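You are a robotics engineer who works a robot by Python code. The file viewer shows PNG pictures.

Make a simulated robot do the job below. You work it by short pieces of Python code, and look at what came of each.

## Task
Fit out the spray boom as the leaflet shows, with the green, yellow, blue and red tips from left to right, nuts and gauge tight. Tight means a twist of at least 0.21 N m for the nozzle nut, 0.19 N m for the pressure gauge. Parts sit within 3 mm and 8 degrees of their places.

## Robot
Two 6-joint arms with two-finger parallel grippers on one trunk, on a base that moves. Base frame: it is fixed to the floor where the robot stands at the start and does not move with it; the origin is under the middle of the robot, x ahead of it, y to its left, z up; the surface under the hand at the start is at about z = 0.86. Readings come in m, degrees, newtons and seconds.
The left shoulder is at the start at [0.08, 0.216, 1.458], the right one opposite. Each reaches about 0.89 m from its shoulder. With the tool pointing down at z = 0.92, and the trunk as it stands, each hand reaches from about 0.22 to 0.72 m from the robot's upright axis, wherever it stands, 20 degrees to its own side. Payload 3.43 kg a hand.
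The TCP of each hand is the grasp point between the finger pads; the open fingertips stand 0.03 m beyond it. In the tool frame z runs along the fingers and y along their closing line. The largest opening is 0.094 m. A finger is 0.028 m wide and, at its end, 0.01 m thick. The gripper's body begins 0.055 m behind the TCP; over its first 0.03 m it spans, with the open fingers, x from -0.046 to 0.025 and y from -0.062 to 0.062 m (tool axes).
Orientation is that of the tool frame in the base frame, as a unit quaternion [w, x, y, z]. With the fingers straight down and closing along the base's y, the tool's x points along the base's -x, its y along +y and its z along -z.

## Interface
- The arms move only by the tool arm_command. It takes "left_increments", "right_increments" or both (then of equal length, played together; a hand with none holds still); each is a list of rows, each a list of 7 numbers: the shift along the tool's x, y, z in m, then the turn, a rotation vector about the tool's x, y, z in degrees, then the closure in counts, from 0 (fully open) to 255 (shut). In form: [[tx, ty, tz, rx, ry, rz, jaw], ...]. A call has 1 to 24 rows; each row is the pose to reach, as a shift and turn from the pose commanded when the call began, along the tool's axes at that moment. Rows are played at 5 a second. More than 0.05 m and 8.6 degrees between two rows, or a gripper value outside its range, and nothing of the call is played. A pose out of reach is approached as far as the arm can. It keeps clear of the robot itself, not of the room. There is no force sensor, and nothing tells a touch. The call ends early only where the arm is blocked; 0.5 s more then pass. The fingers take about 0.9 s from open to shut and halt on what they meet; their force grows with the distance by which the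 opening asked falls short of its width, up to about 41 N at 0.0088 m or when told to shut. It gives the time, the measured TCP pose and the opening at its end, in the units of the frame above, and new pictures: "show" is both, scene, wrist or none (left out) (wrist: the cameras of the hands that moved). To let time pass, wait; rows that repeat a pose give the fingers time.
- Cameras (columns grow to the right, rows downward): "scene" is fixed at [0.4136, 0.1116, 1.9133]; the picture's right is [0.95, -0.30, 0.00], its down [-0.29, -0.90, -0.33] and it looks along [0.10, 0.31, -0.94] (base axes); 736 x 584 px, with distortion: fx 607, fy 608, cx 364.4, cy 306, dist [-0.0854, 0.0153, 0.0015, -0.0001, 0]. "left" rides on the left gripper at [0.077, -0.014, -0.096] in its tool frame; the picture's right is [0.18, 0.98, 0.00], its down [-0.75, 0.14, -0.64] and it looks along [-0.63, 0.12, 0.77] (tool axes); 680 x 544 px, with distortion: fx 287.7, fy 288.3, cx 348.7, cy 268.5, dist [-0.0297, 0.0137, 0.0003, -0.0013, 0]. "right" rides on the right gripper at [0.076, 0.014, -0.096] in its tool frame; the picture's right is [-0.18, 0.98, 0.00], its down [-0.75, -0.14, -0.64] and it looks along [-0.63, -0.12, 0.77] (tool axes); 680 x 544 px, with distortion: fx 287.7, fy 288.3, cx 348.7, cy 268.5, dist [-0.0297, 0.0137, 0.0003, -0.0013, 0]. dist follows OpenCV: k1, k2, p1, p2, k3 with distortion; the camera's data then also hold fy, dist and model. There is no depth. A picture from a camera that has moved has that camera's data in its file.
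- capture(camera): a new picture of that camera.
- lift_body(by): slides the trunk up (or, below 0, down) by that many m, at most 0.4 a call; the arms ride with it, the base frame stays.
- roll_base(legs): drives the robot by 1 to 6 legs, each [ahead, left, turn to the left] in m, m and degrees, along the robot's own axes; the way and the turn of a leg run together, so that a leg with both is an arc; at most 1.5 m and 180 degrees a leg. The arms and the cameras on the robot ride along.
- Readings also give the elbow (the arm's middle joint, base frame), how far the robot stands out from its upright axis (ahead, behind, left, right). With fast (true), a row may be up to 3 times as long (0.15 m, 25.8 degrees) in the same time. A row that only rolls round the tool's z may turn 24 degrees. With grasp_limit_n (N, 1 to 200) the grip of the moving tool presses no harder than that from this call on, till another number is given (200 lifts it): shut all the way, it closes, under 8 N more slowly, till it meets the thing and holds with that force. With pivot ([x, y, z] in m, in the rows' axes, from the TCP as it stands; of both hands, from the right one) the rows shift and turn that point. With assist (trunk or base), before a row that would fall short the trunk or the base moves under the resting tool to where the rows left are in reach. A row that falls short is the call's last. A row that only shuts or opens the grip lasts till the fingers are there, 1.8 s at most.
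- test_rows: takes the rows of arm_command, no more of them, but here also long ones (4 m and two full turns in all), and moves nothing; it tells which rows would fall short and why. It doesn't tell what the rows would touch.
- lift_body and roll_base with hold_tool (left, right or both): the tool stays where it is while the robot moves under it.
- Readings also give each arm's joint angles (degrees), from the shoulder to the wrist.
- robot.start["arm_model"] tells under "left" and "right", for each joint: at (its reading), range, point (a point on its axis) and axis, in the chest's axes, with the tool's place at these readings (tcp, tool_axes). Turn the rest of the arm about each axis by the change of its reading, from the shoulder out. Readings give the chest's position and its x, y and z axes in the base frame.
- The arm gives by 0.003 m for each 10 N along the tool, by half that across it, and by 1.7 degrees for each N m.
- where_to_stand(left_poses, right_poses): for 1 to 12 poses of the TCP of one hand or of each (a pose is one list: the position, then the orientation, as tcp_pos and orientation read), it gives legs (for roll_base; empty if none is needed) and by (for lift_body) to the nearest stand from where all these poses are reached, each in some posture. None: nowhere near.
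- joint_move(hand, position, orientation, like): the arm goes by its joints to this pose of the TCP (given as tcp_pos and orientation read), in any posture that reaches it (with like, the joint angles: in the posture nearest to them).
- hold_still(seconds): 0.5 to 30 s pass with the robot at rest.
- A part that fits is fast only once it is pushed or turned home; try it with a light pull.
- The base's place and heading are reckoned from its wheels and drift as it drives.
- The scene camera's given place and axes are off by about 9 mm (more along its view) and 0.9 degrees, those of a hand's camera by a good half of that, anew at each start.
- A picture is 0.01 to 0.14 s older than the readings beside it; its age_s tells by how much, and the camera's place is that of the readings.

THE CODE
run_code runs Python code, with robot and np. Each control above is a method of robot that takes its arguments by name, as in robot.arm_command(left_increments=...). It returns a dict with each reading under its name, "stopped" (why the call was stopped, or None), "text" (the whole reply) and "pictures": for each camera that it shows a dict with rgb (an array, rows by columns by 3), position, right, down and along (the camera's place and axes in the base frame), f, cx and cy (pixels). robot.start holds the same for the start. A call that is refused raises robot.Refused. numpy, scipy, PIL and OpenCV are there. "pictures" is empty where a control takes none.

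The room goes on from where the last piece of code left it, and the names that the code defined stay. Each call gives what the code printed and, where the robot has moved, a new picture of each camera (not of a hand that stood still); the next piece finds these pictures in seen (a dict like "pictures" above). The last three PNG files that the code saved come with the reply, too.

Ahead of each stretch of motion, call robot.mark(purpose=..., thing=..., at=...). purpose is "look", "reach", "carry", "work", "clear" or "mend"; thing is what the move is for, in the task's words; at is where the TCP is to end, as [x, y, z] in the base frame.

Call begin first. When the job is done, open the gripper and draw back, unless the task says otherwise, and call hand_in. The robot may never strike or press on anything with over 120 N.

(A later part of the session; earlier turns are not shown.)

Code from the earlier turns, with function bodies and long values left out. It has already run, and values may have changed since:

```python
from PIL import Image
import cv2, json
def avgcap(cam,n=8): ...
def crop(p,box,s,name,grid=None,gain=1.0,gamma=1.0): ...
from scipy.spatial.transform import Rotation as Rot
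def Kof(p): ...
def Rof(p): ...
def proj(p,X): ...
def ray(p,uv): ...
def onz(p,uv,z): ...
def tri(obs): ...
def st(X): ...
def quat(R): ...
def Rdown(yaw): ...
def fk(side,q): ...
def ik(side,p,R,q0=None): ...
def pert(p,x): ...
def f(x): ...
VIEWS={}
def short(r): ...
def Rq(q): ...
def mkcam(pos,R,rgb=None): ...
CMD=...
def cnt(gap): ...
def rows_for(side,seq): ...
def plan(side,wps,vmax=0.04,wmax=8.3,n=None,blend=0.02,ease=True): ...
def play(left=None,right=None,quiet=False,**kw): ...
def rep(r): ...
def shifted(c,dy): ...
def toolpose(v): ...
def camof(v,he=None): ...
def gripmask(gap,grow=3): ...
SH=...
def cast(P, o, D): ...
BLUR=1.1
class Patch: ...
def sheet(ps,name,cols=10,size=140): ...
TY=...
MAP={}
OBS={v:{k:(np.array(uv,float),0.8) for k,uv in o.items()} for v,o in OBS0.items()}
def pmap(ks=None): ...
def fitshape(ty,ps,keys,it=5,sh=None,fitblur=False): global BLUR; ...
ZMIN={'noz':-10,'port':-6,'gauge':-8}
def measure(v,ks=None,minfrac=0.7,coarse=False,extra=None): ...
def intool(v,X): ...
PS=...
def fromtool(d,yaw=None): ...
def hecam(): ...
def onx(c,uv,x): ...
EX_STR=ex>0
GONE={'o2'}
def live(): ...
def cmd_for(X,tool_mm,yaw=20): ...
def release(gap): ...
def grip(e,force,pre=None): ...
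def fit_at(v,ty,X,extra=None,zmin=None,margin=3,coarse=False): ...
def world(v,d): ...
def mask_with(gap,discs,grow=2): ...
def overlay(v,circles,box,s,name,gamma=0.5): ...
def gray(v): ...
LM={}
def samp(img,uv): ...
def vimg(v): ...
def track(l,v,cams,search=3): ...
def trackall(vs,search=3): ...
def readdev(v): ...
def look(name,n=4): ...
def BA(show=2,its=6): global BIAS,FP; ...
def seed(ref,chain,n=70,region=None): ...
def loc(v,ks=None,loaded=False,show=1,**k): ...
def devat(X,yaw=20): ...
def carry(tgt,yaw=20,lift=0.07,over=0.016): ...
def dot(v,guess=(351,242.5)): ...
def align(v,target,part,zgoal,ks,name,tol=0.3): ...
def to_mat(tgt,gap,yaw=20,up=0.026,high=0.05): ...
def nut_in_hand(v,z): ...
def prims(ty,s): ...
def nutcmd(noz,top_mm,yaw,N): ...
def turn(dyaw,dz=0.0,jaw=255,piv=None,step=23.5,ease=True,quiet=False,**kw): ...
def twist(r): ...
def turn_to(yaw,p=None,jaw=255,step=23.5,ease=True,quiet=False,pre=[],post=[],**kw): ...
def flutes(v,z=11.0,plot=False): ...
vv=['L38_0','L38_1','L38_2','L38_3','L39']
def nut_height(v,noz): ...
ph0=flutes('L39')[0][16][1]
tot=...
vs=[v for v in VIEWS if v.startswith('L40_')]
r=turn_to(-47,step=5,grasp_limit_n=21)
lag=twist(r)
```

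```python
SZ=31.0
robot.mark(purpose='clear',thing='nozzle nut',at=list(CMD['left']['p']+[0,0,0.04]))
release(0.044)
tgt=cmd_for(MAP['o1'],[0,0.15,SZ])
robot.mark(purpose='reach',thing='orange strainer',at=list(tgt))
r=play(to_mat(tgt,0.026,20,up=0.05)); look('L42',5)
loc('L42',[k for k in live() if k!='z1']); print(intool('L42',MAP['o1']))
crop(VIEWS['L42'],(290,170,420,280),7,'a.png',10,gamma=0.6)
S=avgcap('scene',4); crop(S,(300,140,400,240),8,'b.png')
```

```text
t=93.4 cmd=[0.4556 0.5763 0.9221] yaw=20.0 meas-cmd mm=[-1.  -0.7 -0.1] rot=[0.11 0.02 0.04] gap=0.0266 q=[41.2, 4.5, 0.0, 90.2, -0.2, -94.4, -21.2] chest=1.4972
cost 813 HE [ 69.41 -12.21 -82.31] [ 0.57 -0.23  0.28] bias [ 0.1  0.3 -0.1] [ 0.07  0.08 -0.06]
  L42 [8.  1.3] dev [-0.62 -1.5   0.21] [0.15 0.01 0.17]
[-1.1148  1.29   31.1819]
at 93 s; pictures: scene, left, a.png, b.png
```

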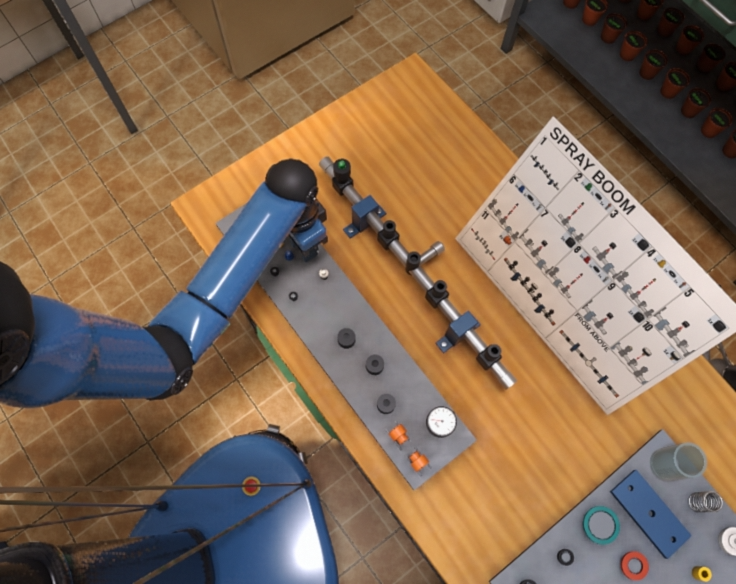

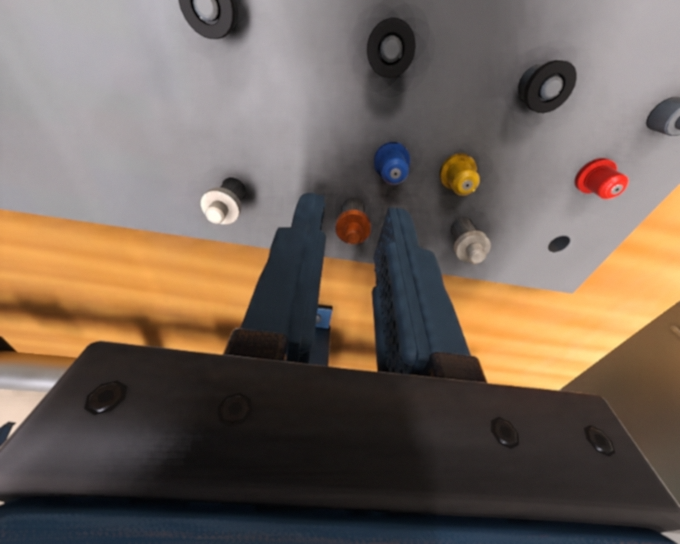

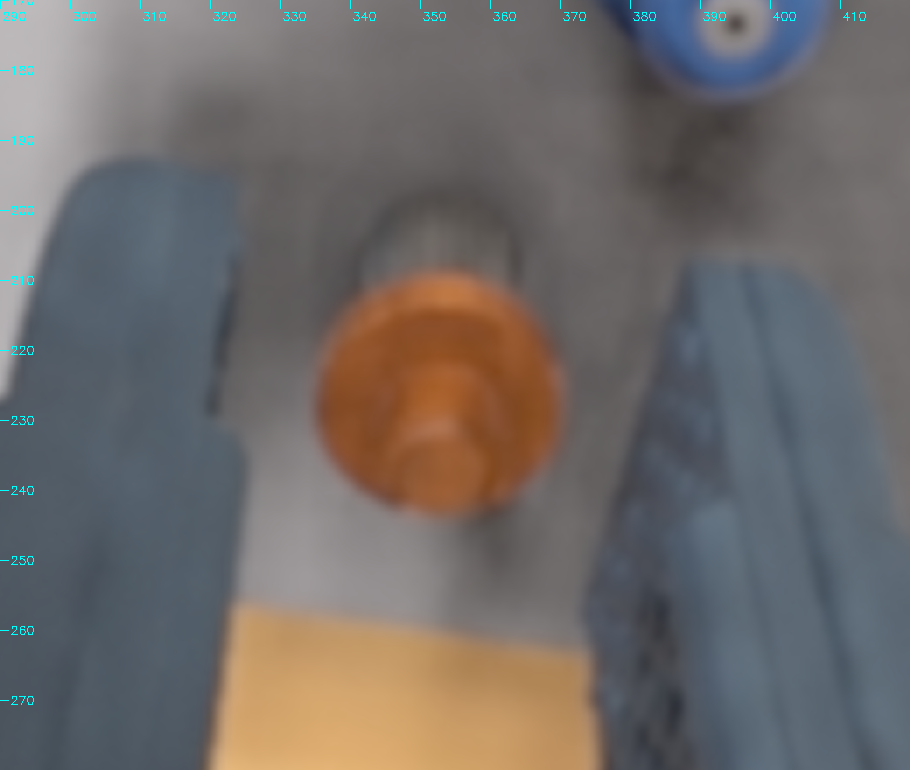

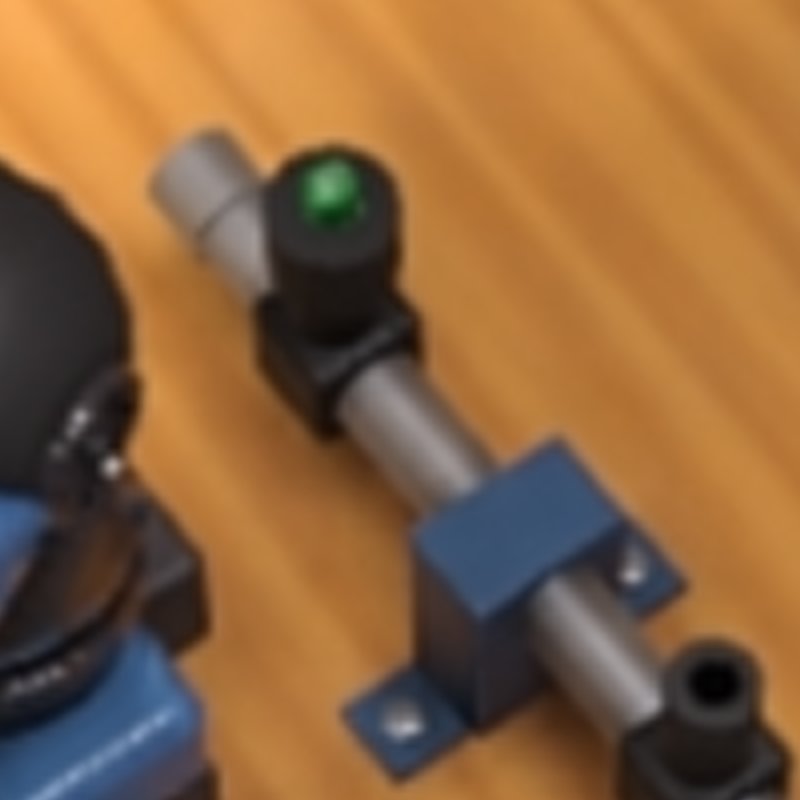

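```python
GONE.add('z1')
def pick_strainer(k,v,v2):
    e=intool(v,MAP[k])-[0,0.15,SZ]; e[:2]*=0.7; e[2]=min(e[2],0) if e[2]<-0.4 else (e[2] if e[2]>1 else 0)
    if np.linalg.norm(e)<0.4: e*=0
    r=grip(e,15); assert 0.0055<r['left_finger_gap']<0.009
    look(v2,4); GONE.add(k); loc(v2); S=intool(v2,MAP[k]); print('strainer in hand',S); return S
robot.mark(purpose='reach',thing='orange strainer',at=list(CMD['left']['p']))
S=pick_strainer('o1','L42','L43')
tgt=cmd_for(MAP['z2']+[0,0,0.004],[S[0],0.15,S[2]+32.6])
robot.mark(purpose='carry',thing='orange strainer',at=list(tgt))
r=play(carry(tgt,over=0.014)); look('L44',6)
Image.fromarray(np.hstack([crop(VIEWS[v],(315,160,390,250),9,None,10,gamma=0.6) for v in('L7','L44')])).save('a.png')
```

```text
t=95.4 cmd=[0.4561 0.5773 0.9221] yaw=20.0 meas-cmd mm=[-1.1  0.1 -1.3] rot=[0.11 0.02 0.04] gap=0.0062 q=[41.4, 4.7, 0.0, 89.9, -0.1, -94.5, -21.4] chest=1.4973
cost 820 HE [ 69.41 -12.23 -82.32] [ 0.56 -0.23  0.28] bias [ 0.1  0.3 -0.1] [ 0.06  0.08 -0.06]
  L43 [7. 1.] dev [-1.07 -0.65  0.53] [0.04 0.   0.15]
strainer in hand [-0.5313 -0.394  31.525 ]
t=98.0 cmd=[0.6057 0.5459 1.0255] yaw=20.0 meas-cmd mm=[ 0.2 -1.1 -0.4] rot=[0.09 0.13 0.04] gap=0.0062 q=[27.0, 23.5, 0.0, 82.5, -0.2, -105.9, -7.0] chest=1.4984
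at 98 s; pictures: scene, left, a.png
```

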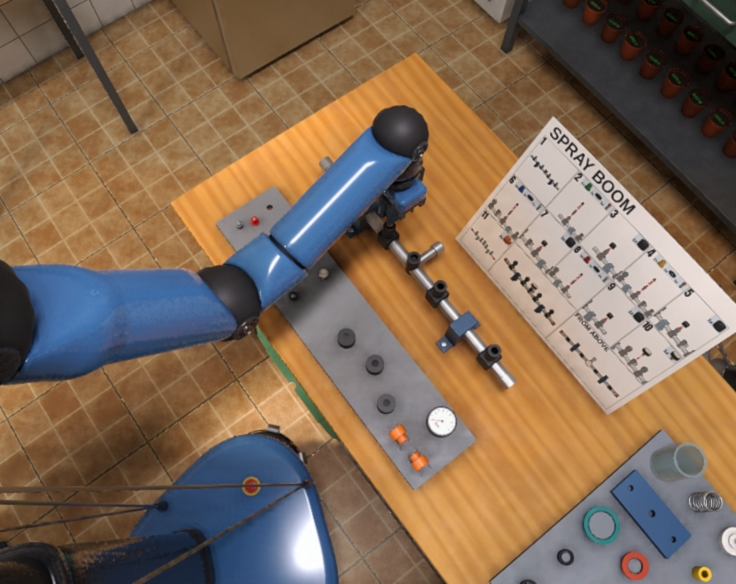

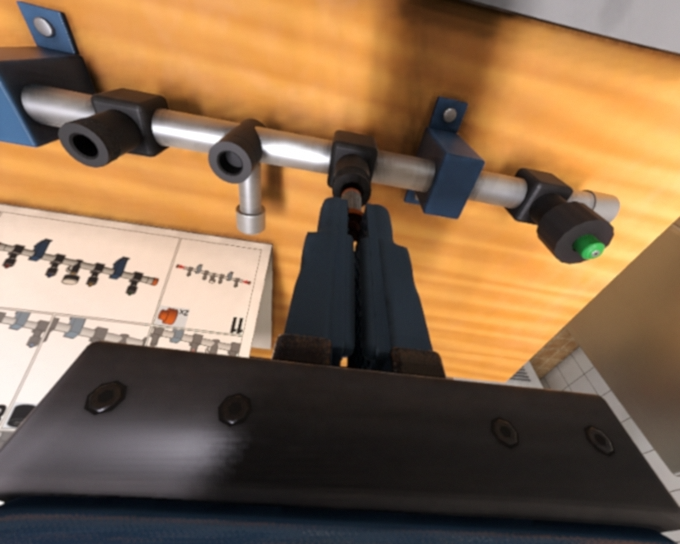

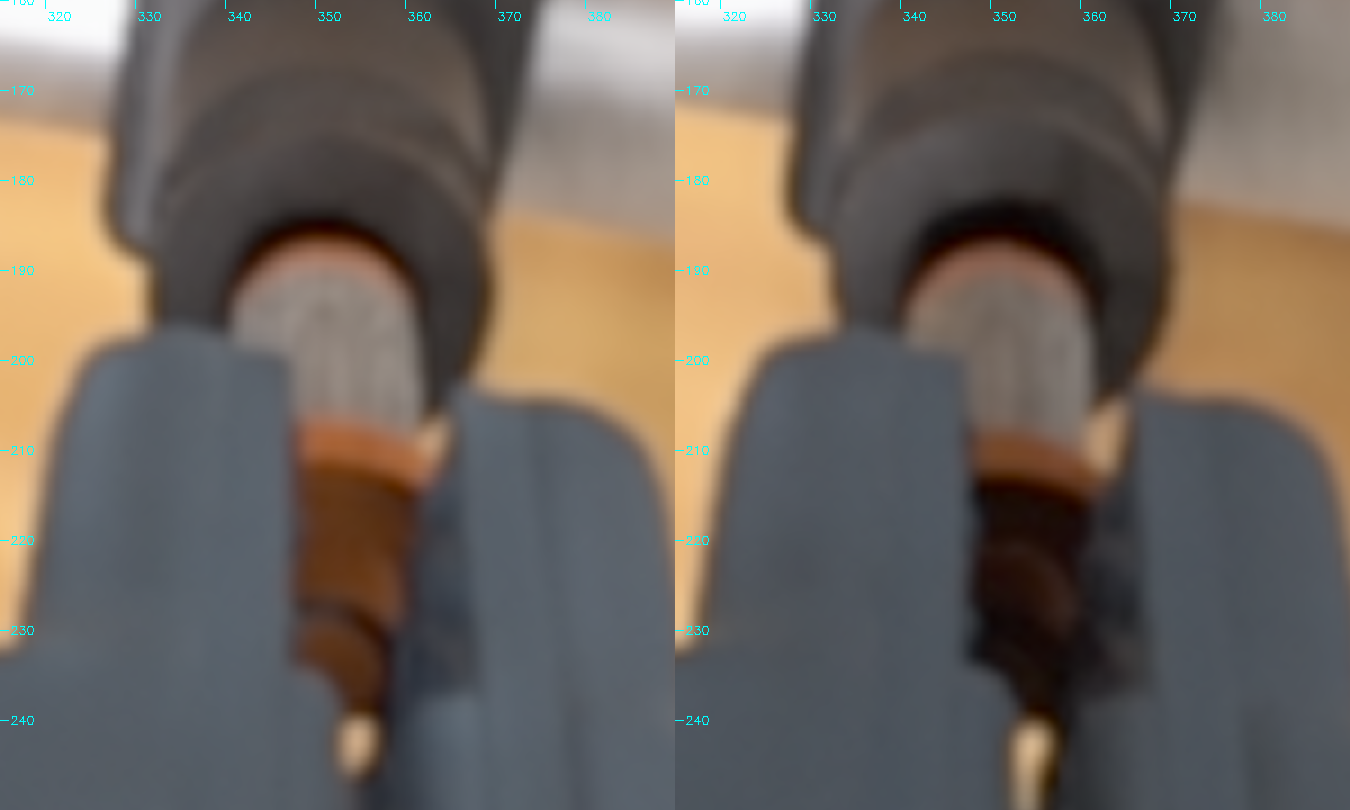

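```python
c=camof(VIEWS['L44'])
MAP['z3']=onz(c,(84.5,145),MAP['z2'][2]); MAP['sR']=onz(c,(45,28),MAP['sL'][2])
d=ray(c,(232,161)); mid=(MAP['z2']+MAP['z3'])/2; t=np.linalg.lstsq(d[:2,None],(mid-c['position'])[:2],rcond=None)[0][0]; MAP['port']=c['position']+d*t; print(MAP['z3'],MAP['port'],mid)
SH['port']=dict(ro=12.,ri=7.0,h=15.,d=10.); ZMIN['port']=-4
measure('L44',['z3','sR','sL','port']); fitshape('port',[PS['L44','port']],['ro','ri'],4); measure('L44',['port']); measure('L44',['z2'],minfrac=0.4,extra=EX_STR)
for v in('L26','L27','L36'): measure(v,['port'],minfrac=0.8,coarse=True)
trackall(['L44'],3); BA(1); pmap(['z2','z3','port'])
sheet([p for k,p in PS.items() if k[0]=='L44' or k[1]=='port'],'b.png',cols=8,size=180)
def strainer_end(v):
    col=VIEWS[v]['rgb'][178:195,349:353,0].mean(1); i=np.argmin(col[:10]); seg=col[i:]; h=(col[i]+seg[:8].max())/2; j=np.argmax(seg>h); return 178+i+j-1+(h-seg[j-1])/(seg[j]-seg[j-1])
print(strainer_end('L7'),strainer_end('L44'))
print(intool('L44',MAP['z2']), 'direct',onz(hecam(),OBS['L44']['z2'][0],intool('L44',MAP['z2'])[2]/1000)*1000 if 'z2' in OBS['L44'] else None)
```

```text
[0.6528 0.4153 0.9573] [0.6295 0.4808 0.9443] [0.6295 0.4807 0.9573]
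port {'ro': 12.15, 'ri': 6.92, 'h': 15.0, 'd': 10.0} rms 12.96 blur 0.96
cost 829 HE [ 69.43 -12.21 -82.31] [ 0.57 -0.23  0.29] bias [ 0.1  0.2 -0.1] [ 0.07  0.08 -0.05]
  L44 [5.  0.6] dev [ 0.5  -0.27  0.17] [ 0.09 -0.07  0.05]
z2 [0.6061 0.5461 0.9573] | z3 [0.6541 0.4148 0.9573] | port [0.6299 0.4806 0.9475] | 
186.99948835372925 187.2961290180683
[-0.0218  0.4575 68.3609] direct [-0.0171  0.0111 68.3609]
at 98 s; pictures: b.png
```

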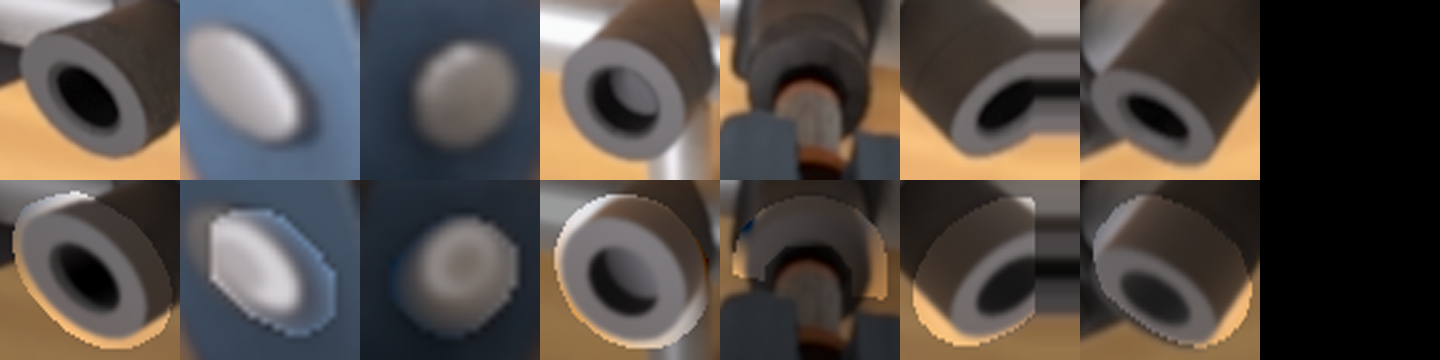

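```python
for v in('L26','L27'): OBS[v].pop('port',None)
def insert_strainer(noz,v,v2,S,e=(0,0)):
    z=intool(v,MAP[noz]); dz=(z[2]-S[2]-3.7)/1000; p0=CMD['left']['p']+fromtool([e[0],e[1],0]); h=(z[2]-S[2]-32.6)/1000
    robot.mark(purpose='carry',thing='strainer',at=list(p0-[0,0,dz]))
    r=play([(p0-[0,0,d],20,255) for d in (h-0.002,h+0.001,h+0.006,h+0.014,h+0.022,dz-0.002,dz)]); look(v2,5); return r
r=insert_strainer('z2','L44','L45',S)
seed('L44',['L45'],70); KB=['z3','port','sL','sR']; loc('L45',KB,True); print(intool('L45',MAP['z2']))
assert VIEWS['L45']['dev'][2]<0.0015
robot.mark(purpose='clear',thing='strainer',at=list(CMD['left']['p']))
release(0.026); look('L46',5); loc('L46',KB)
SH['seat'].update(tf=3.9)
Sx,ps=fit_at('L46','seat',MAP['z2']+[0,0,0.0039],extra=gripmask(0.026,1),zmin=-8); print('strainer-nozzle',intool('L46',Sx)-intool('L46',MAP['z2']))
sheet([ps],'b.png',cols=1,size=300)
crop(VIEWS['L46'],(315,180,390,255),10,'a.png',10,gamma=0.5)
```

```text
t=99.7 cmd=[0.6057 0.5459 0.9923] yaw=20.0 meas-cmd mm=[-0.2  0.9  0.3] rot=[0.11 0.02 0.04] gap=0.0062 q=[27.0, 22.9, 0.0, 77.4, -0.2, -100.2, -7.0] chest=1.4985
seeded 48
cost 844 HE [ 69.45 -12.17 -82.27] [ 0.57 -0.23  0.3 ] bias [ 0.1  0.2 -0.1] [ 0.07  0.08 -0.05]
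  L45 [46.   0.5] dev [ 0.89 -0.12 -0.27] [ 0.17 -0.04  0.05]
[ 0.3742  0.3411 34.841 ]
cost 859 HE [ 69.42 -12.15 -82.27] [ 0.57 -0.23  0.32] bias [ 0.1  0.3 -0.1] [ 0.07  0.08 -0.05]
  L46 [42.   0.5] dev [ 1.03 -0.04 -0.62] [ 0.13 -0.05  0.04]
strainer-nozzle [-0.0253  0.0038 -3.9   ]
at 100 s; pictures: scene, left, b.png, a.png
```

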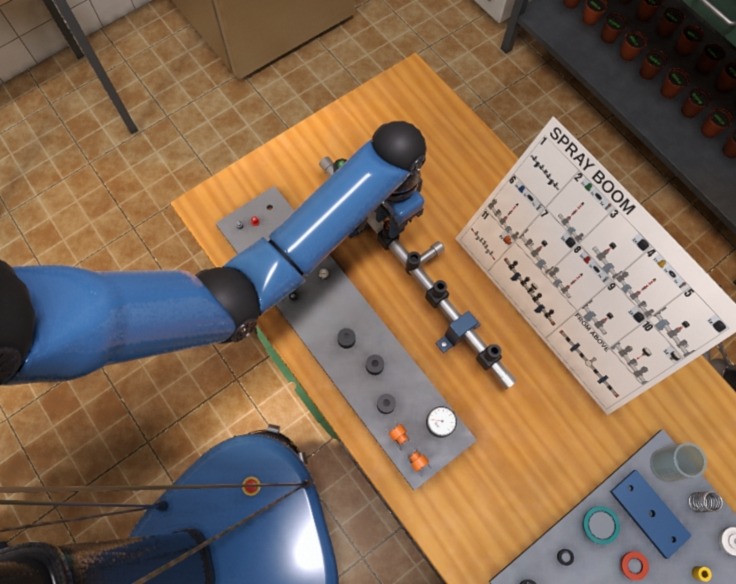

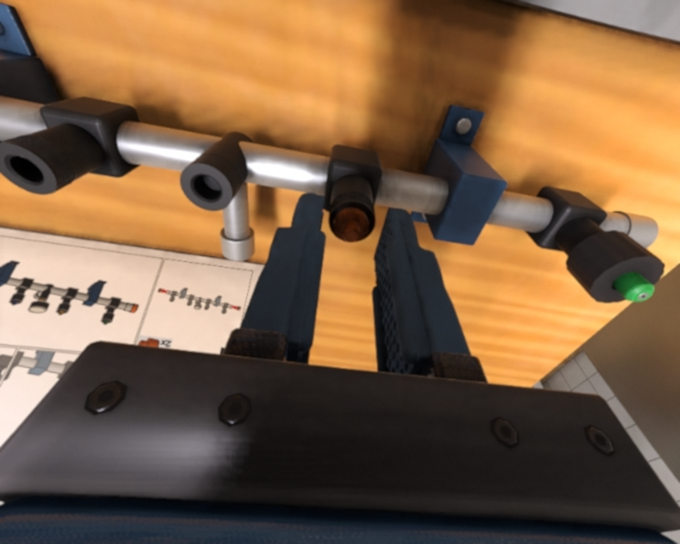

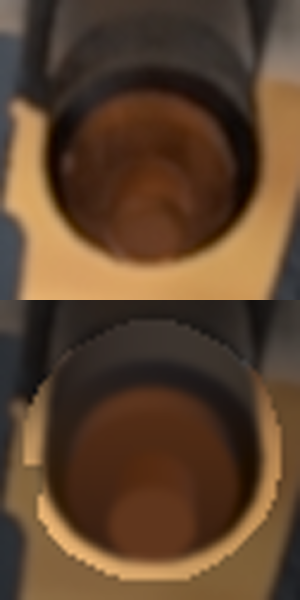

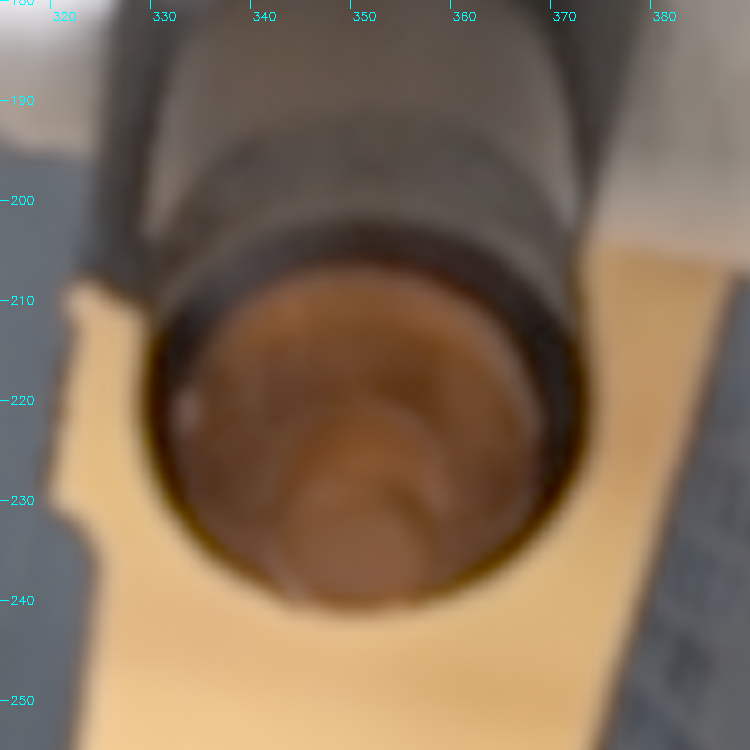

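```python
STUB={'z2':onz(camof(VIEWS['L46']),(350.8,234.6),MAP['z2'][2]+0.0099)}; print(intool('L46',STUB['z2'])-intool('L46',MAP['z2']))
GZ=26.6
tgt=cmd_for(MAP['g3'],[0,0.15,GZ])
robot.mark(purpose='reach',thing='gasket',at=list(tgt))
r=play(to_mat(tgt,0.026)); look('L47',5)
MATK=lambda:[k for k in live() if TY[k] in('gasket','tip','strainer','nut')]
loc('L47',MATK()); print(intool('L47',MAP['g3']))
crop(VIEWS['L47'],(290,170,420,280),7,'a.png',10,gamma=0.6)
```

```text
[-0.5185 -0.1857 -9.8995]
t=103.3 cmd=[0.3712 0.6095 0.9104] yaw=20.0 meas-cmd mm=[0.6 0.5 2.1] rot=[0.11 0.02 0.04] gap=0.0265 q=[54.5, -0.3, 0.0, 93.7, -0.1, -93.3, -34.6] chest=1.4984
cost 861 HE [ 69.41 -12.17 -82.27] [ 0.57 -0.23  0.3 ] bias [ 0.1  0.3 -0. ] [ 0.08  0.08 -0.05]
  L47 [5.  0.5] dev [-0.37  0.71  0.77] [ 0.11 -0.01  0.12]
[-0.0918 -0.7706 27.3592]
at 103 s; pictures: scene, left, a.png
```

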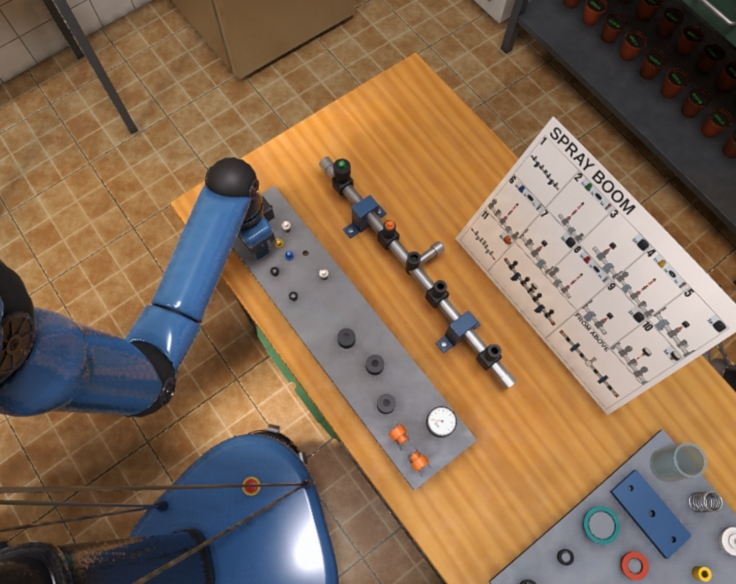

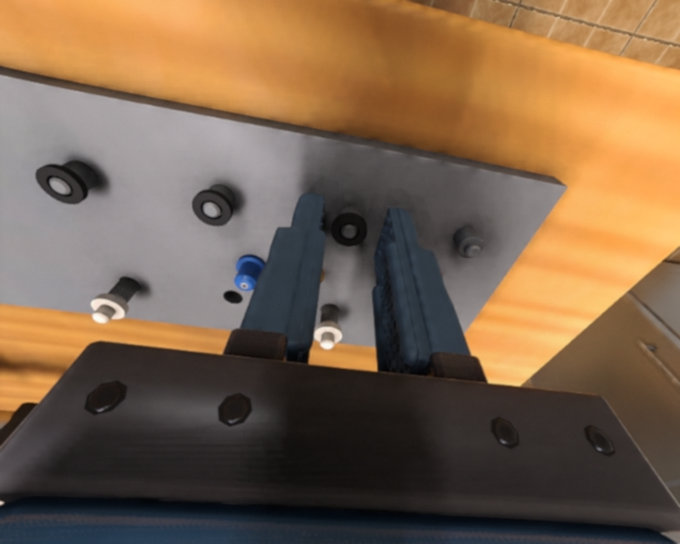

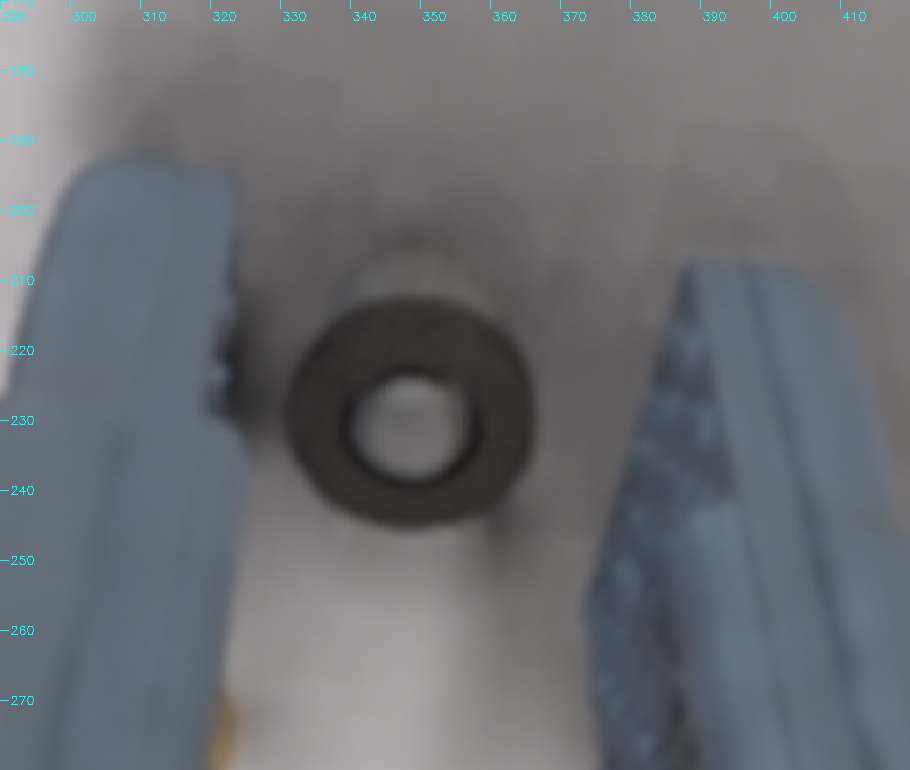

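```python
def pick_gasket(k,v,v2):
    e=intool(v,MAP[k])-[0,0.15,GZ+0.2]; e*=0.7
    if np.linalg.norm(e)<0.3: e*=0
    r=grip(e,14); assert 0.014<r['left_finger_gap']<0.017
    look(v2,4); GONE.add(k); loc(v2,MATK()); G=intool(v2,MAP[k]); print('gasket on peg',G); return G
robot.mark(purpose='reach',thing='gasket',at=list(CMD['left']['p']))
G=pick_gasket('g3','L47','L48')
Sx=MAP['z2']+fromtool([-0.1,-0.2,0])+[0,0,0.0039]
tgt=cmd_for(Sx+[0,0,0.0061+0.003],[G[0],0.15,G[2]+2.6])
robot.mark(purpose='carry',thing='gasket',at=list(tgt))
r=play(carry(tgt,over=0.014)); look('L49',6); loc('L49',KB); s_=intool('L49',Sx); print('strainer',s_)
def gview(v,s_,G,name='a.png'):
    a=overlay(v,[(s_[0],s_[1],s_[2]-6.1,3.2,(0,255,0)),(s_[0],s_[1],s_[2]+3.9,8.25,(0,255,0)),(G[0],G[1],G[2],8,(255,255,0)),(G[0],G[1],G[2],4.6,(255,255,0))],(320,190,385,255),12,name,0.4); return a
Image.fromarray(np.hstack([gview('L48',[0,0,99],[G[0],0.15,G[2]],None),gview('L49',s_,[G[0],0.15,G[2]],None)])).save('a.png')
```

```text
t=105.1 cmd=[0.3715 0.6089 0.91  ] yaw=20.0 meas-cmd mm=[-1.2 -1.5  0.5] rot=[0.09 0.13 0.04] gap=0.0157 q=[54.4, -0.4, 0.0, 93.6, -0.2, -93.1, -34.4] chest=1.4984
cost 865 HE [ 69.41 -12.19 -82.27] [ 0.57 -0.23  0.29] bias [ 0.1  0.2 -0. ] [ 0.08  0.08 -0.04]
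  L48 [3.  0.7] dev [-0.26  0.25  0.22] [ 0.11 -0.    0.13]
gasket on peg [-0.0773  0.3204 26.4165]
t=108.3 cmd=[0.6062 0.5457 0.9993] yaw=20.0 meas-cmd mm=[-0.5 -0.2  1.2] rot=[0.09 0.13 0.04] gap=0.0157 q=[26.9, 22.9, 0.0, 78.6, -0.2, -101.5, -7.0] chest=1.4984
cost 874 HE [ 69.41 -12.18 -82.27] [ 0.57 -0.23  0.29] bias [ 0.   0.2 -0. ] [ 0.09  0.08 -0.04]
  L49 [46.   0.3] dev [-0.14 -0.29 -0.09] [ 0.12 -0.01  0.04]
strainer [-0.2724  0.2979 38.0251]
at 108 s; pictures: scene, left, a.png
```

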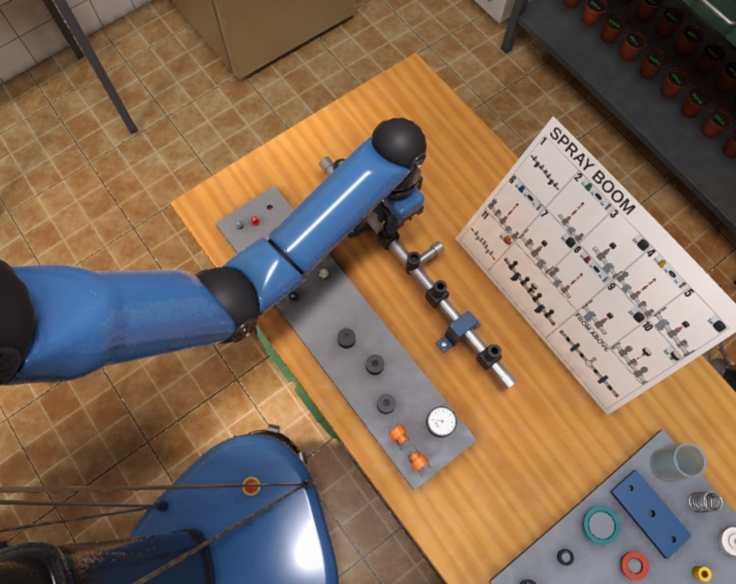

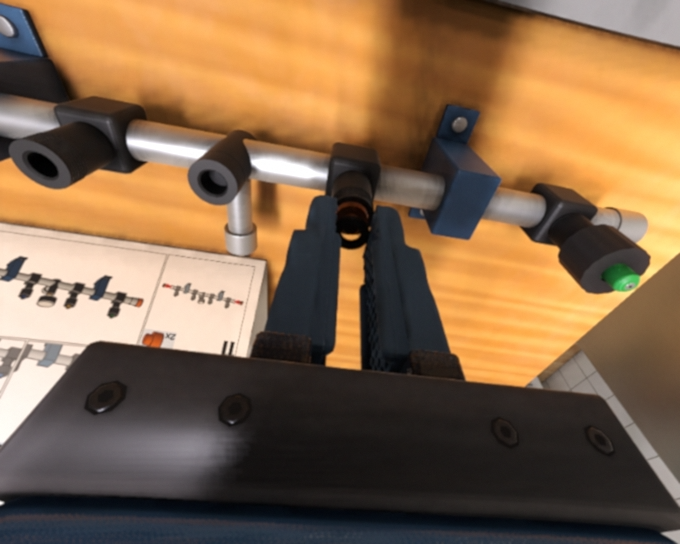

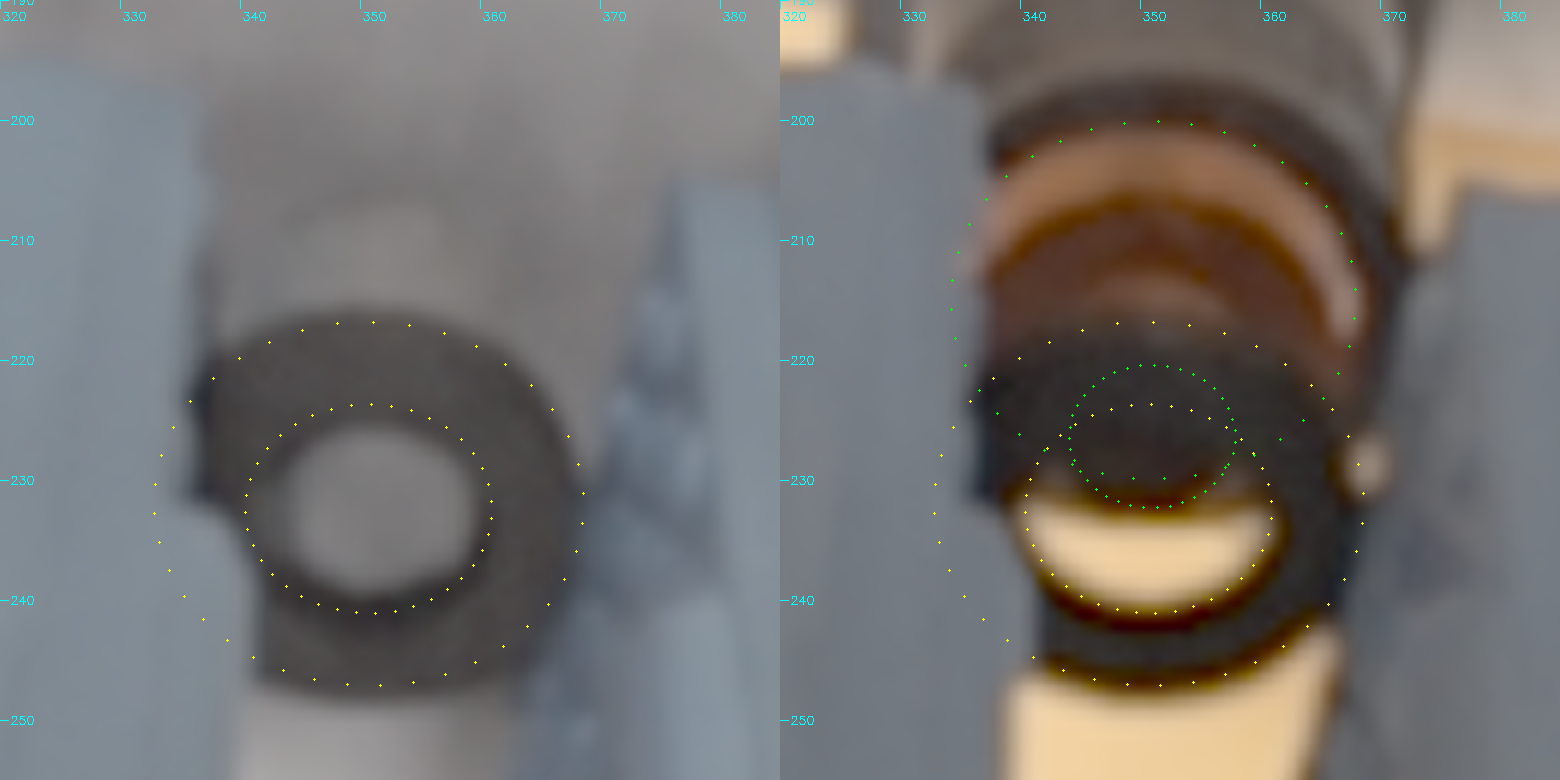

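```python
class Multi:
    def __init__(s,v,box,mask):
        c=hecam(); s.o=c['position']*1000; x0,y0,x1,y1=box; s.w,s.h=x1-x0,y1-y0
        us=x0+(np.arange(s.w*4)+.5)/4-.5; vs=y0+(np.arange(s.h*4)+.5)/4-.5; a,b=np.meshgrid(us,vs); rs=np.random.RandomState(0)
        s.D=ray(c,np.c_[(a+rs.uniform(-.12,.12,a.shape)).ravel(),(b+rs.uniform(-.12,.12,a.shape)).ravel()])
        s.img=VIEWS[v]['rgb'][y0:y1,x0:x1]; s.m=~mask[y0:y1,x0:x1]; U,V=np.meshgrid(np.linspace(-1,1,s.w),np.linspace(-1,1,s.h)); s.u,s.v=U,V
    def res(s,objs,full=False,g=1.0):
        tb=np.full(len(s.D),1e9); L=np.full(len(s.D),-1); nx=np.zeros(len(s.D)); ny=nx.copy(); allp=[]
        for P,X,tilt in objs:
            R=Rot.from_rotvec(np.radians([tilt[0],tilt[1],0])).as_matrix()@np.diag([1.,-1,-1]); o=R.T@(s.o-X); D=s.D@R
            lab,t=cast(P,o,D); ok=(lab>=0)&(t<tb); tb[ok]=t[ok]; L[ok]=lab[ok].astype(int)+len(allp); hx=o[0]+t*D[:,0]; hy=o[1]+t*D[:,1]; r=np.hypot(hx,hy)+1e-6; nx[ok]=(hx/r)[ok]; ny[ok]=(hy/r)[ok]; allp+=P
        def dn(a): return cv2.GaussianBlur(cv2.resize(a.reshape(s.h*4,s.w*4).astype(np.float32),(s.w,s.h),interpolation=cv2.INTER_AREA),(0,0),BLUR,borderType=cv2.BORDER_REPLICATE)
        bg=dn(L<0); B=[bg,bg*s.u,bg*s.v]
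        for i,p in enumerate(allp):
            m=L==i; B.append(dn(m))
            if p[0]=='c' and abs(p[1]-p[3])>3: B+=[dn(m*nx)*.3,dn(m*ny)*.3]
        A=np.stack([b[s.m] for b in B],1).astype(float); Y=s.img[s.m]; c=np.linalg.solve(A.T@A+0.01*np.eye(A.shape[1]),A.T@Y)
        return np.stack(B,-1)@c if full else (A@c-Y).ravel()
    def fit(s,fn,x0,steps,prior,it=8):
        x=np.array(x0,float); steps=np.array(steps,float); prior=np.array(prior,float)
        for _ in range(it):
            r=s.res(fn(x)); J=np.stack([(s.res(fn(x+e*steps))-s.res(fn(x-e*steps)))/(2*steps@e) for e in np.eye(len(x))],1); w=1/(np.mean(r**2)*25)
            H=w*J.T@J+np.diag(1/prior**2); d=-np.linalg.solve(H,w*J.T@r+(x-x0)/prior**2); x+=np.clip(d,-5*steps,5*steps)
        s.x=x; s.sd=np.sqrt(np.diag(np.linalg.inv(H))); s.rms=np.sqrt(np.mean(r**2)); s.objs=fn(x); return x
    def show(s,k=9):
        mod=s.res(s.objs,True); mod[~s.m]=s.img[~s.m]*.4
        return np.hstack([cv2.resize((255*(np.clip(a,0,255)/255)**0.5).astype(np.uint8),None,fx=k,fy=k,interpolation=cv2.INTER_CUBIC) for a in(s.img,mod)])
def P_noz(): return [('d',0,0,11),('c',0,11,-10,11),('c',-10,10.5,-32,10.5)]
def P_str(tf=3.9,hs=6.1,rs=4.0): return [('d',tf,0,8.25),('c',tf,8.25,0,8.25),('c',tf,rs,tf+hs-1,rs),('c',tf+hs-1,rs,tf+hs,rs-1),('d',tf+hs,0,rs-1)]
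def P_gas(ri=4.7,t=2.6): return [('d',0,ri,8.0),('c',0,8.0,-t,8.0),('c',0,ri,-t,ri)]
def fit_gs(v,noz,zg,box=(328,196,376,256),gap=0.0157):
    z=intool(v,MAP[noz]); m=gripmask(gap,1); m[:200,:338]=True; m[:213,368:]=True; M=Multi(v,box,m)
    fn=lambda x:[(P_noz(),np.array([x[7],x[8],z[2]]),(0,0)),(P_str(),np.array([x[0],x[1],z[2]]),(0,0)),(P_gas(),np.array([x[2],x[3],x[4]]),(x[5],x[6]))]
    x=M.fit(fn,[z[0],z[1],0,0.15,zg,0,0,z[0],z[1]],[.12,.12,.12,.12,.2,1.5,1.5,.12,.12],[1,1,1.5,.5,.2,8,12,.3,.3])
    print(v,'strainer',np.round(x[:2],2),'gasket',np.round(x[2:5],2),'tilt',np.round(x[5:7],1),'noz',np.round(x[7:],2),'map',np.round(z,2),'sd',np.round(M.sd,2),'rms',round(M.rms,1)); return M
M=fit_gs('L49','z2',26.4); M1=fit_gs('L13','z1',27.0); M2=fit_gs('L11','z1',27.0,box=(328,176,376,256))
Image.fromarray(np.vstack([M.show(),M1.show()])).save('a.png')
```

```text
L49 strainer [-0.59 -0.03] gasket [-0.93  0.41 26.31] tilt [ 1.2 -0.8] noz [-0.59  0.58] map [-0.16  0.49 41.93] sd [0.04 0.07 0.18 0.15 0.18 1.92 1.8  0.14 0.17] rms 7.0
L13 strainer [-1.57 -0.49] gasket [-0.84  0.27 26.89] tilt [ 1.6 -5.5] noz [-1.46  0.12] map [-1.1  -0.25 40.01] sd [0.05 0.08 0.16 0.13 0.18 1.8  1.36 0.07 0.12] rms 6.5
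L11 strainer [-0.05  0.99] gasket [ 0.13  0.09 26.81] tilt [-4.2 -0.6] noz [-0.06  1.28] map [-0.01  1.24 63.05] sd [0.06 0.08 0.1  0.03 0.16 0.55 0.38 0.06 0.09] rms 7.7
at 108 s; pictures: a.png
```

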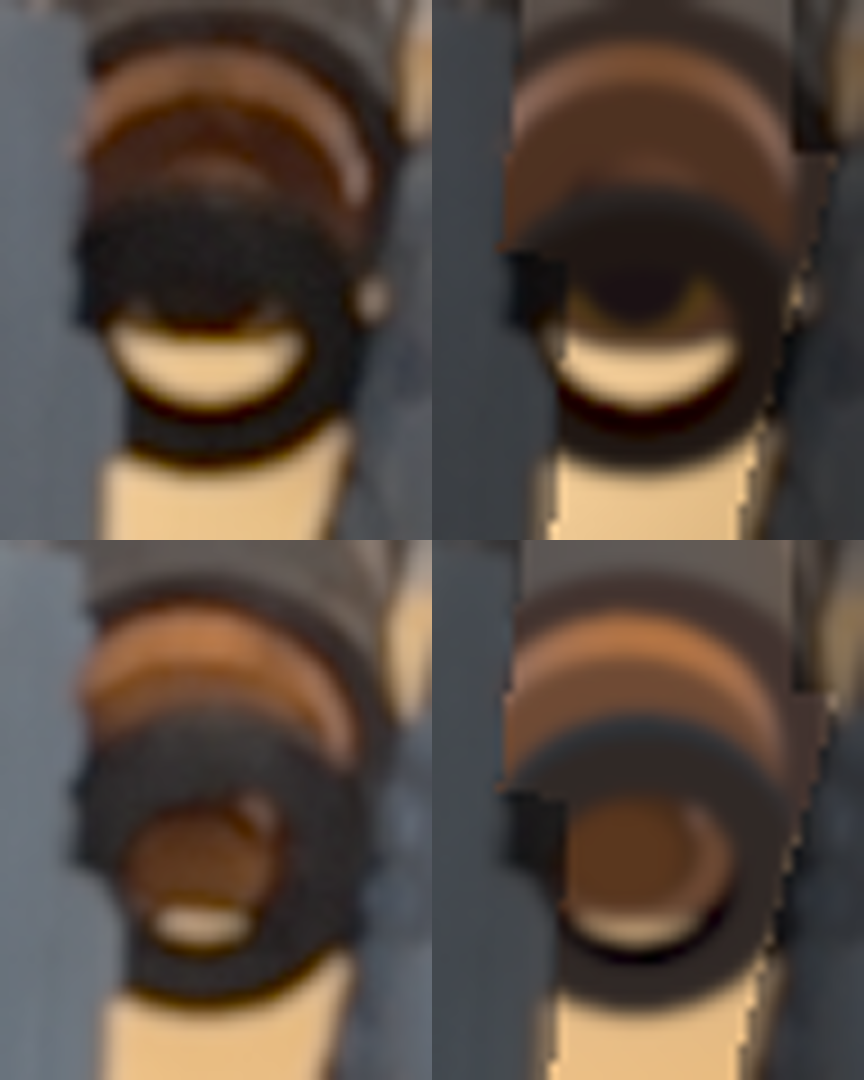

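```python
p0=CMD['left']['p']+fromtool([0.45,-0.3,0])
r=play([(p0-[0,0,d],20,255) for d in(0.001,0.002,0.0032,0.0047)]); look('L50',6); loc('L50',KB,True)
M=fit_gs('L50','z2',26.35); Image.fromarray(M.show(11)).save('a.png')
```

```text
t=109.3 cmd=[0.6059 0.5453 0.9946] yaw=20.0 meas-cmd mm=[-0.3  1.3  0.4] rot=[0.09 0.13 0.04] gap=0.0157 q=[27.0, 22.9, 0.0, 77.8, -0.2, -100.7, -7.0] chest=1.4985
cost 886 HE [ 69.41 -12.18 -82.27] [ 0.57 -0.23  0.29] bias [ 0.   0.2 -0. ] [ 0.09  0.08 -0.04]
  L50 [45.   0.5] dev [0.09 0.87 0.63] [ 0.11 -0.03  0.05]
L50 strainer [-0.79 -0.48] gasket [-1.4   0.43 26.4 ] tilt [1.1 3.6] noz [-0.65 -0.31] map [ 0.   -0.21 37.97] sd [0.04 0.06 0.13 0.15 0.18 1.5  1.24 0.07 0.12] rms 3.9
at 109 s; pictures: scene, left, a.png
```

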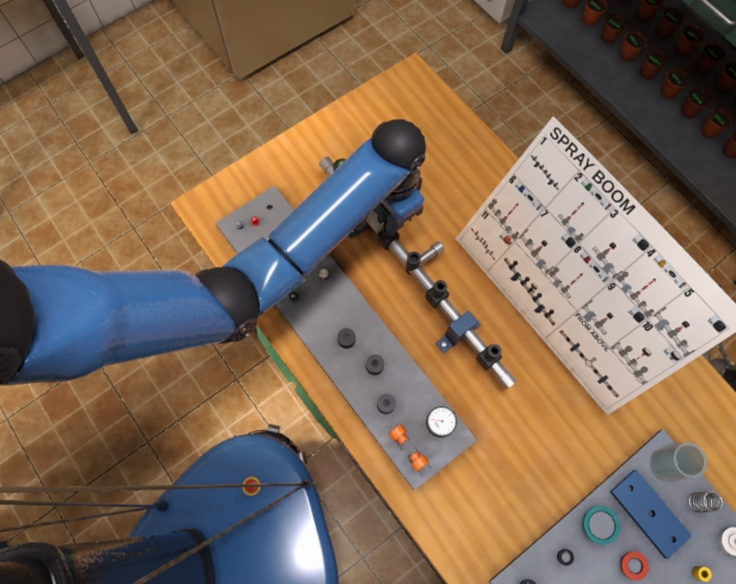

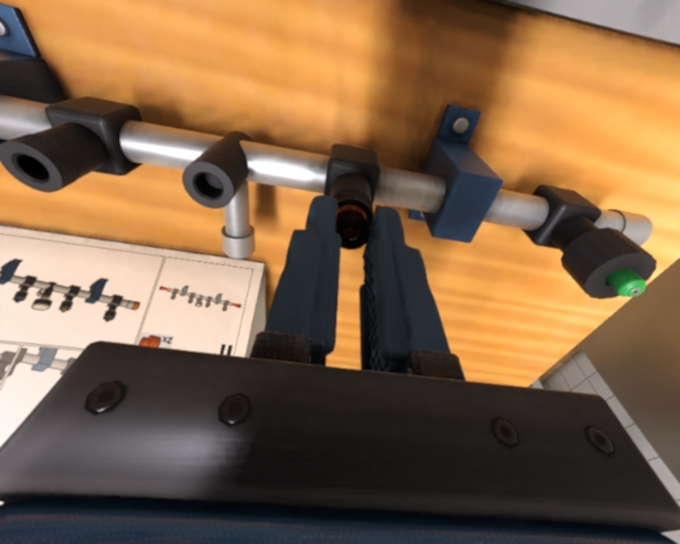

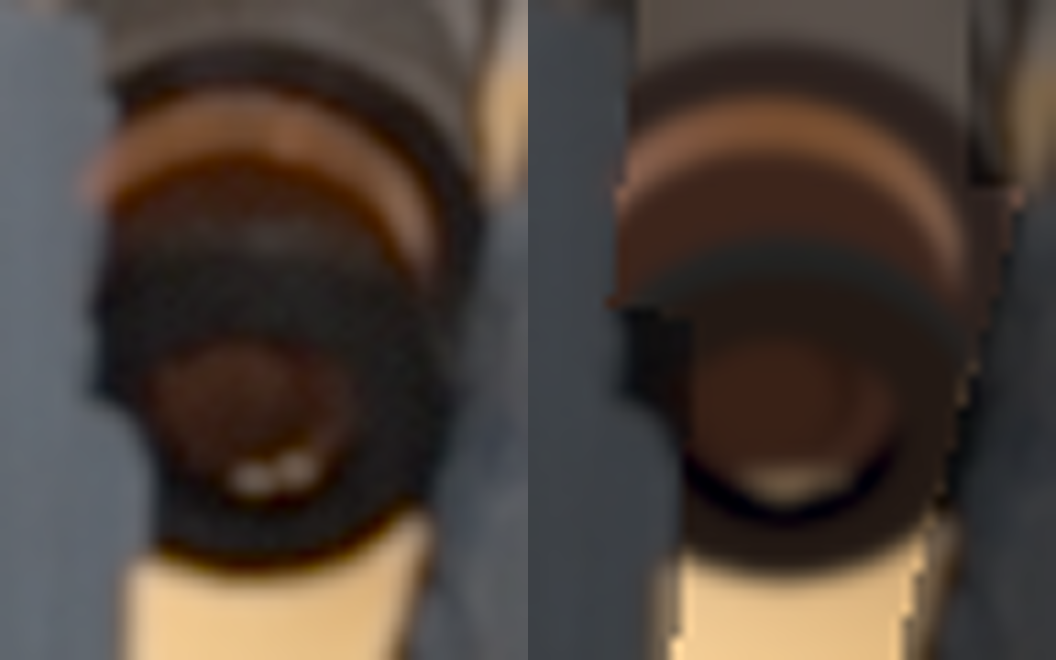

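```python
p0=CMD['left']['p']+fromtool([0.5,-0.7,0])
r=play([(p0+[0,0,0.0006],20,255),(p0,20,255)]); look('L51',6); loc('L51',KB,True)
M=fit_gs('L51','z2',26.35); Image.fromarray(M.show(11)).save('a.png')
```

```text
t=109.8 cmd=[0.6057 0.5444 0.9946] yaw=20.0 meas-cmd mm=[0.9 1.2 0.2] rot=[0.09 0.13 0.04] gap=0.0157 q=[26.9, 22.8, 0.0, 78.0, -0.2, -100.7, -6.9] chest=1.4984
cost 896 HE [ 69.41 -12.17 -82.26] [ 0.57 -0.23  0.3 ] bias [ 0.   0.2 -0. ] [ 0.09  0.08 -0.04]
  L51 [44.   0.5] dev [0.36 0.72 0.3 ] [ 0.13 -0.02  0.07]
L51 strainer [-0.79  0.13] gasket [-0.8   0.26 26.2 ] tilt [-0.5 -1.3] noz [-1.1   1.09] map [-0.28  0.7  37.65] sd [0.04 0.05 0.23 0.18 0.18 2.29 2.11 0.1  0.16] rms 3.5
at 110 s; pictures: scene, a.png
```

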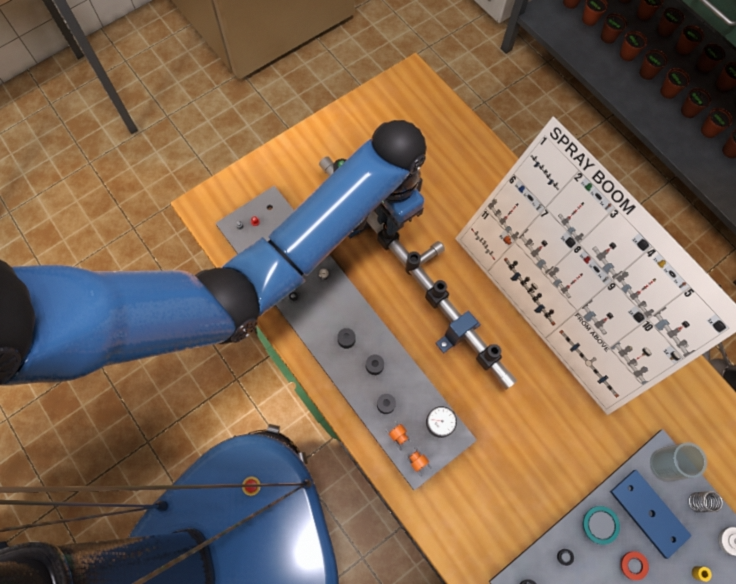

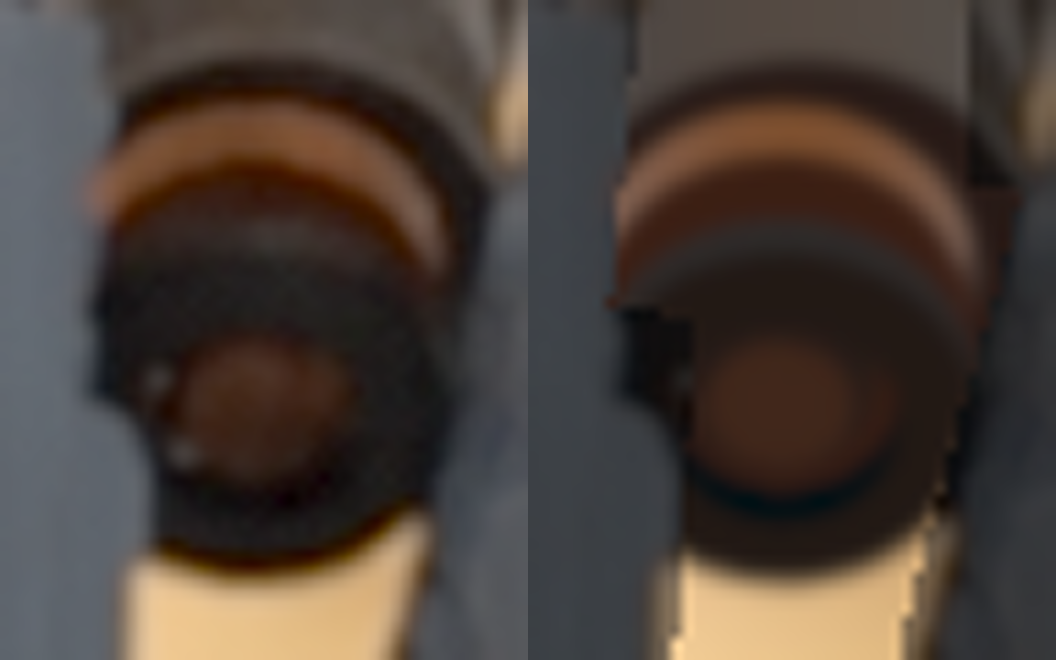

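```python
p0=CMD['left']['p'].copy()
r=play([(p0-[0,0,d],20,255) for d in(0.001,0.002,0.003)]); look('L52',6); loc('L52',KB,True)
M=fit_gs('L52','z2',26.35); Image.fromarray(M.show(11)).save('a.png')
```

```text
t=110.7 cmd=[0.6057 0.5444 0.9916] yaw=20.0 meas-cmd mm=[-0.4  0.6  0.4] rot=[0.23 0.04 0.04] gap=0.0157 q=[26.9, 22.7, 0.0, 77.5, -0.3, -100.1, -6.9] chest=1.4985
cost 906 HE [ 69.4  -12.16 -82.25] [ 0.57 -0.23  0.3 ] bias [ 0.   0.2 -0. ] [ 0.09  0.08 -0.03]
  L52 [43.   0.5] dev [0.14 0.54 0.06] [ 0.17 -0.07  0.08]
L52 strainer [-0.57  0.37] gasket [-1.56 -0.03 26.3 ] tilt [-2.3  5.2] noz [-1.32  1.04] map [-0.49  0.78 34.42] sd [0.04 0.05 0.15 0.1  0.17 1.29 1.33 0.12 0.17] rms 3.9
at 111 s; pictures: scene, left, a.png
```

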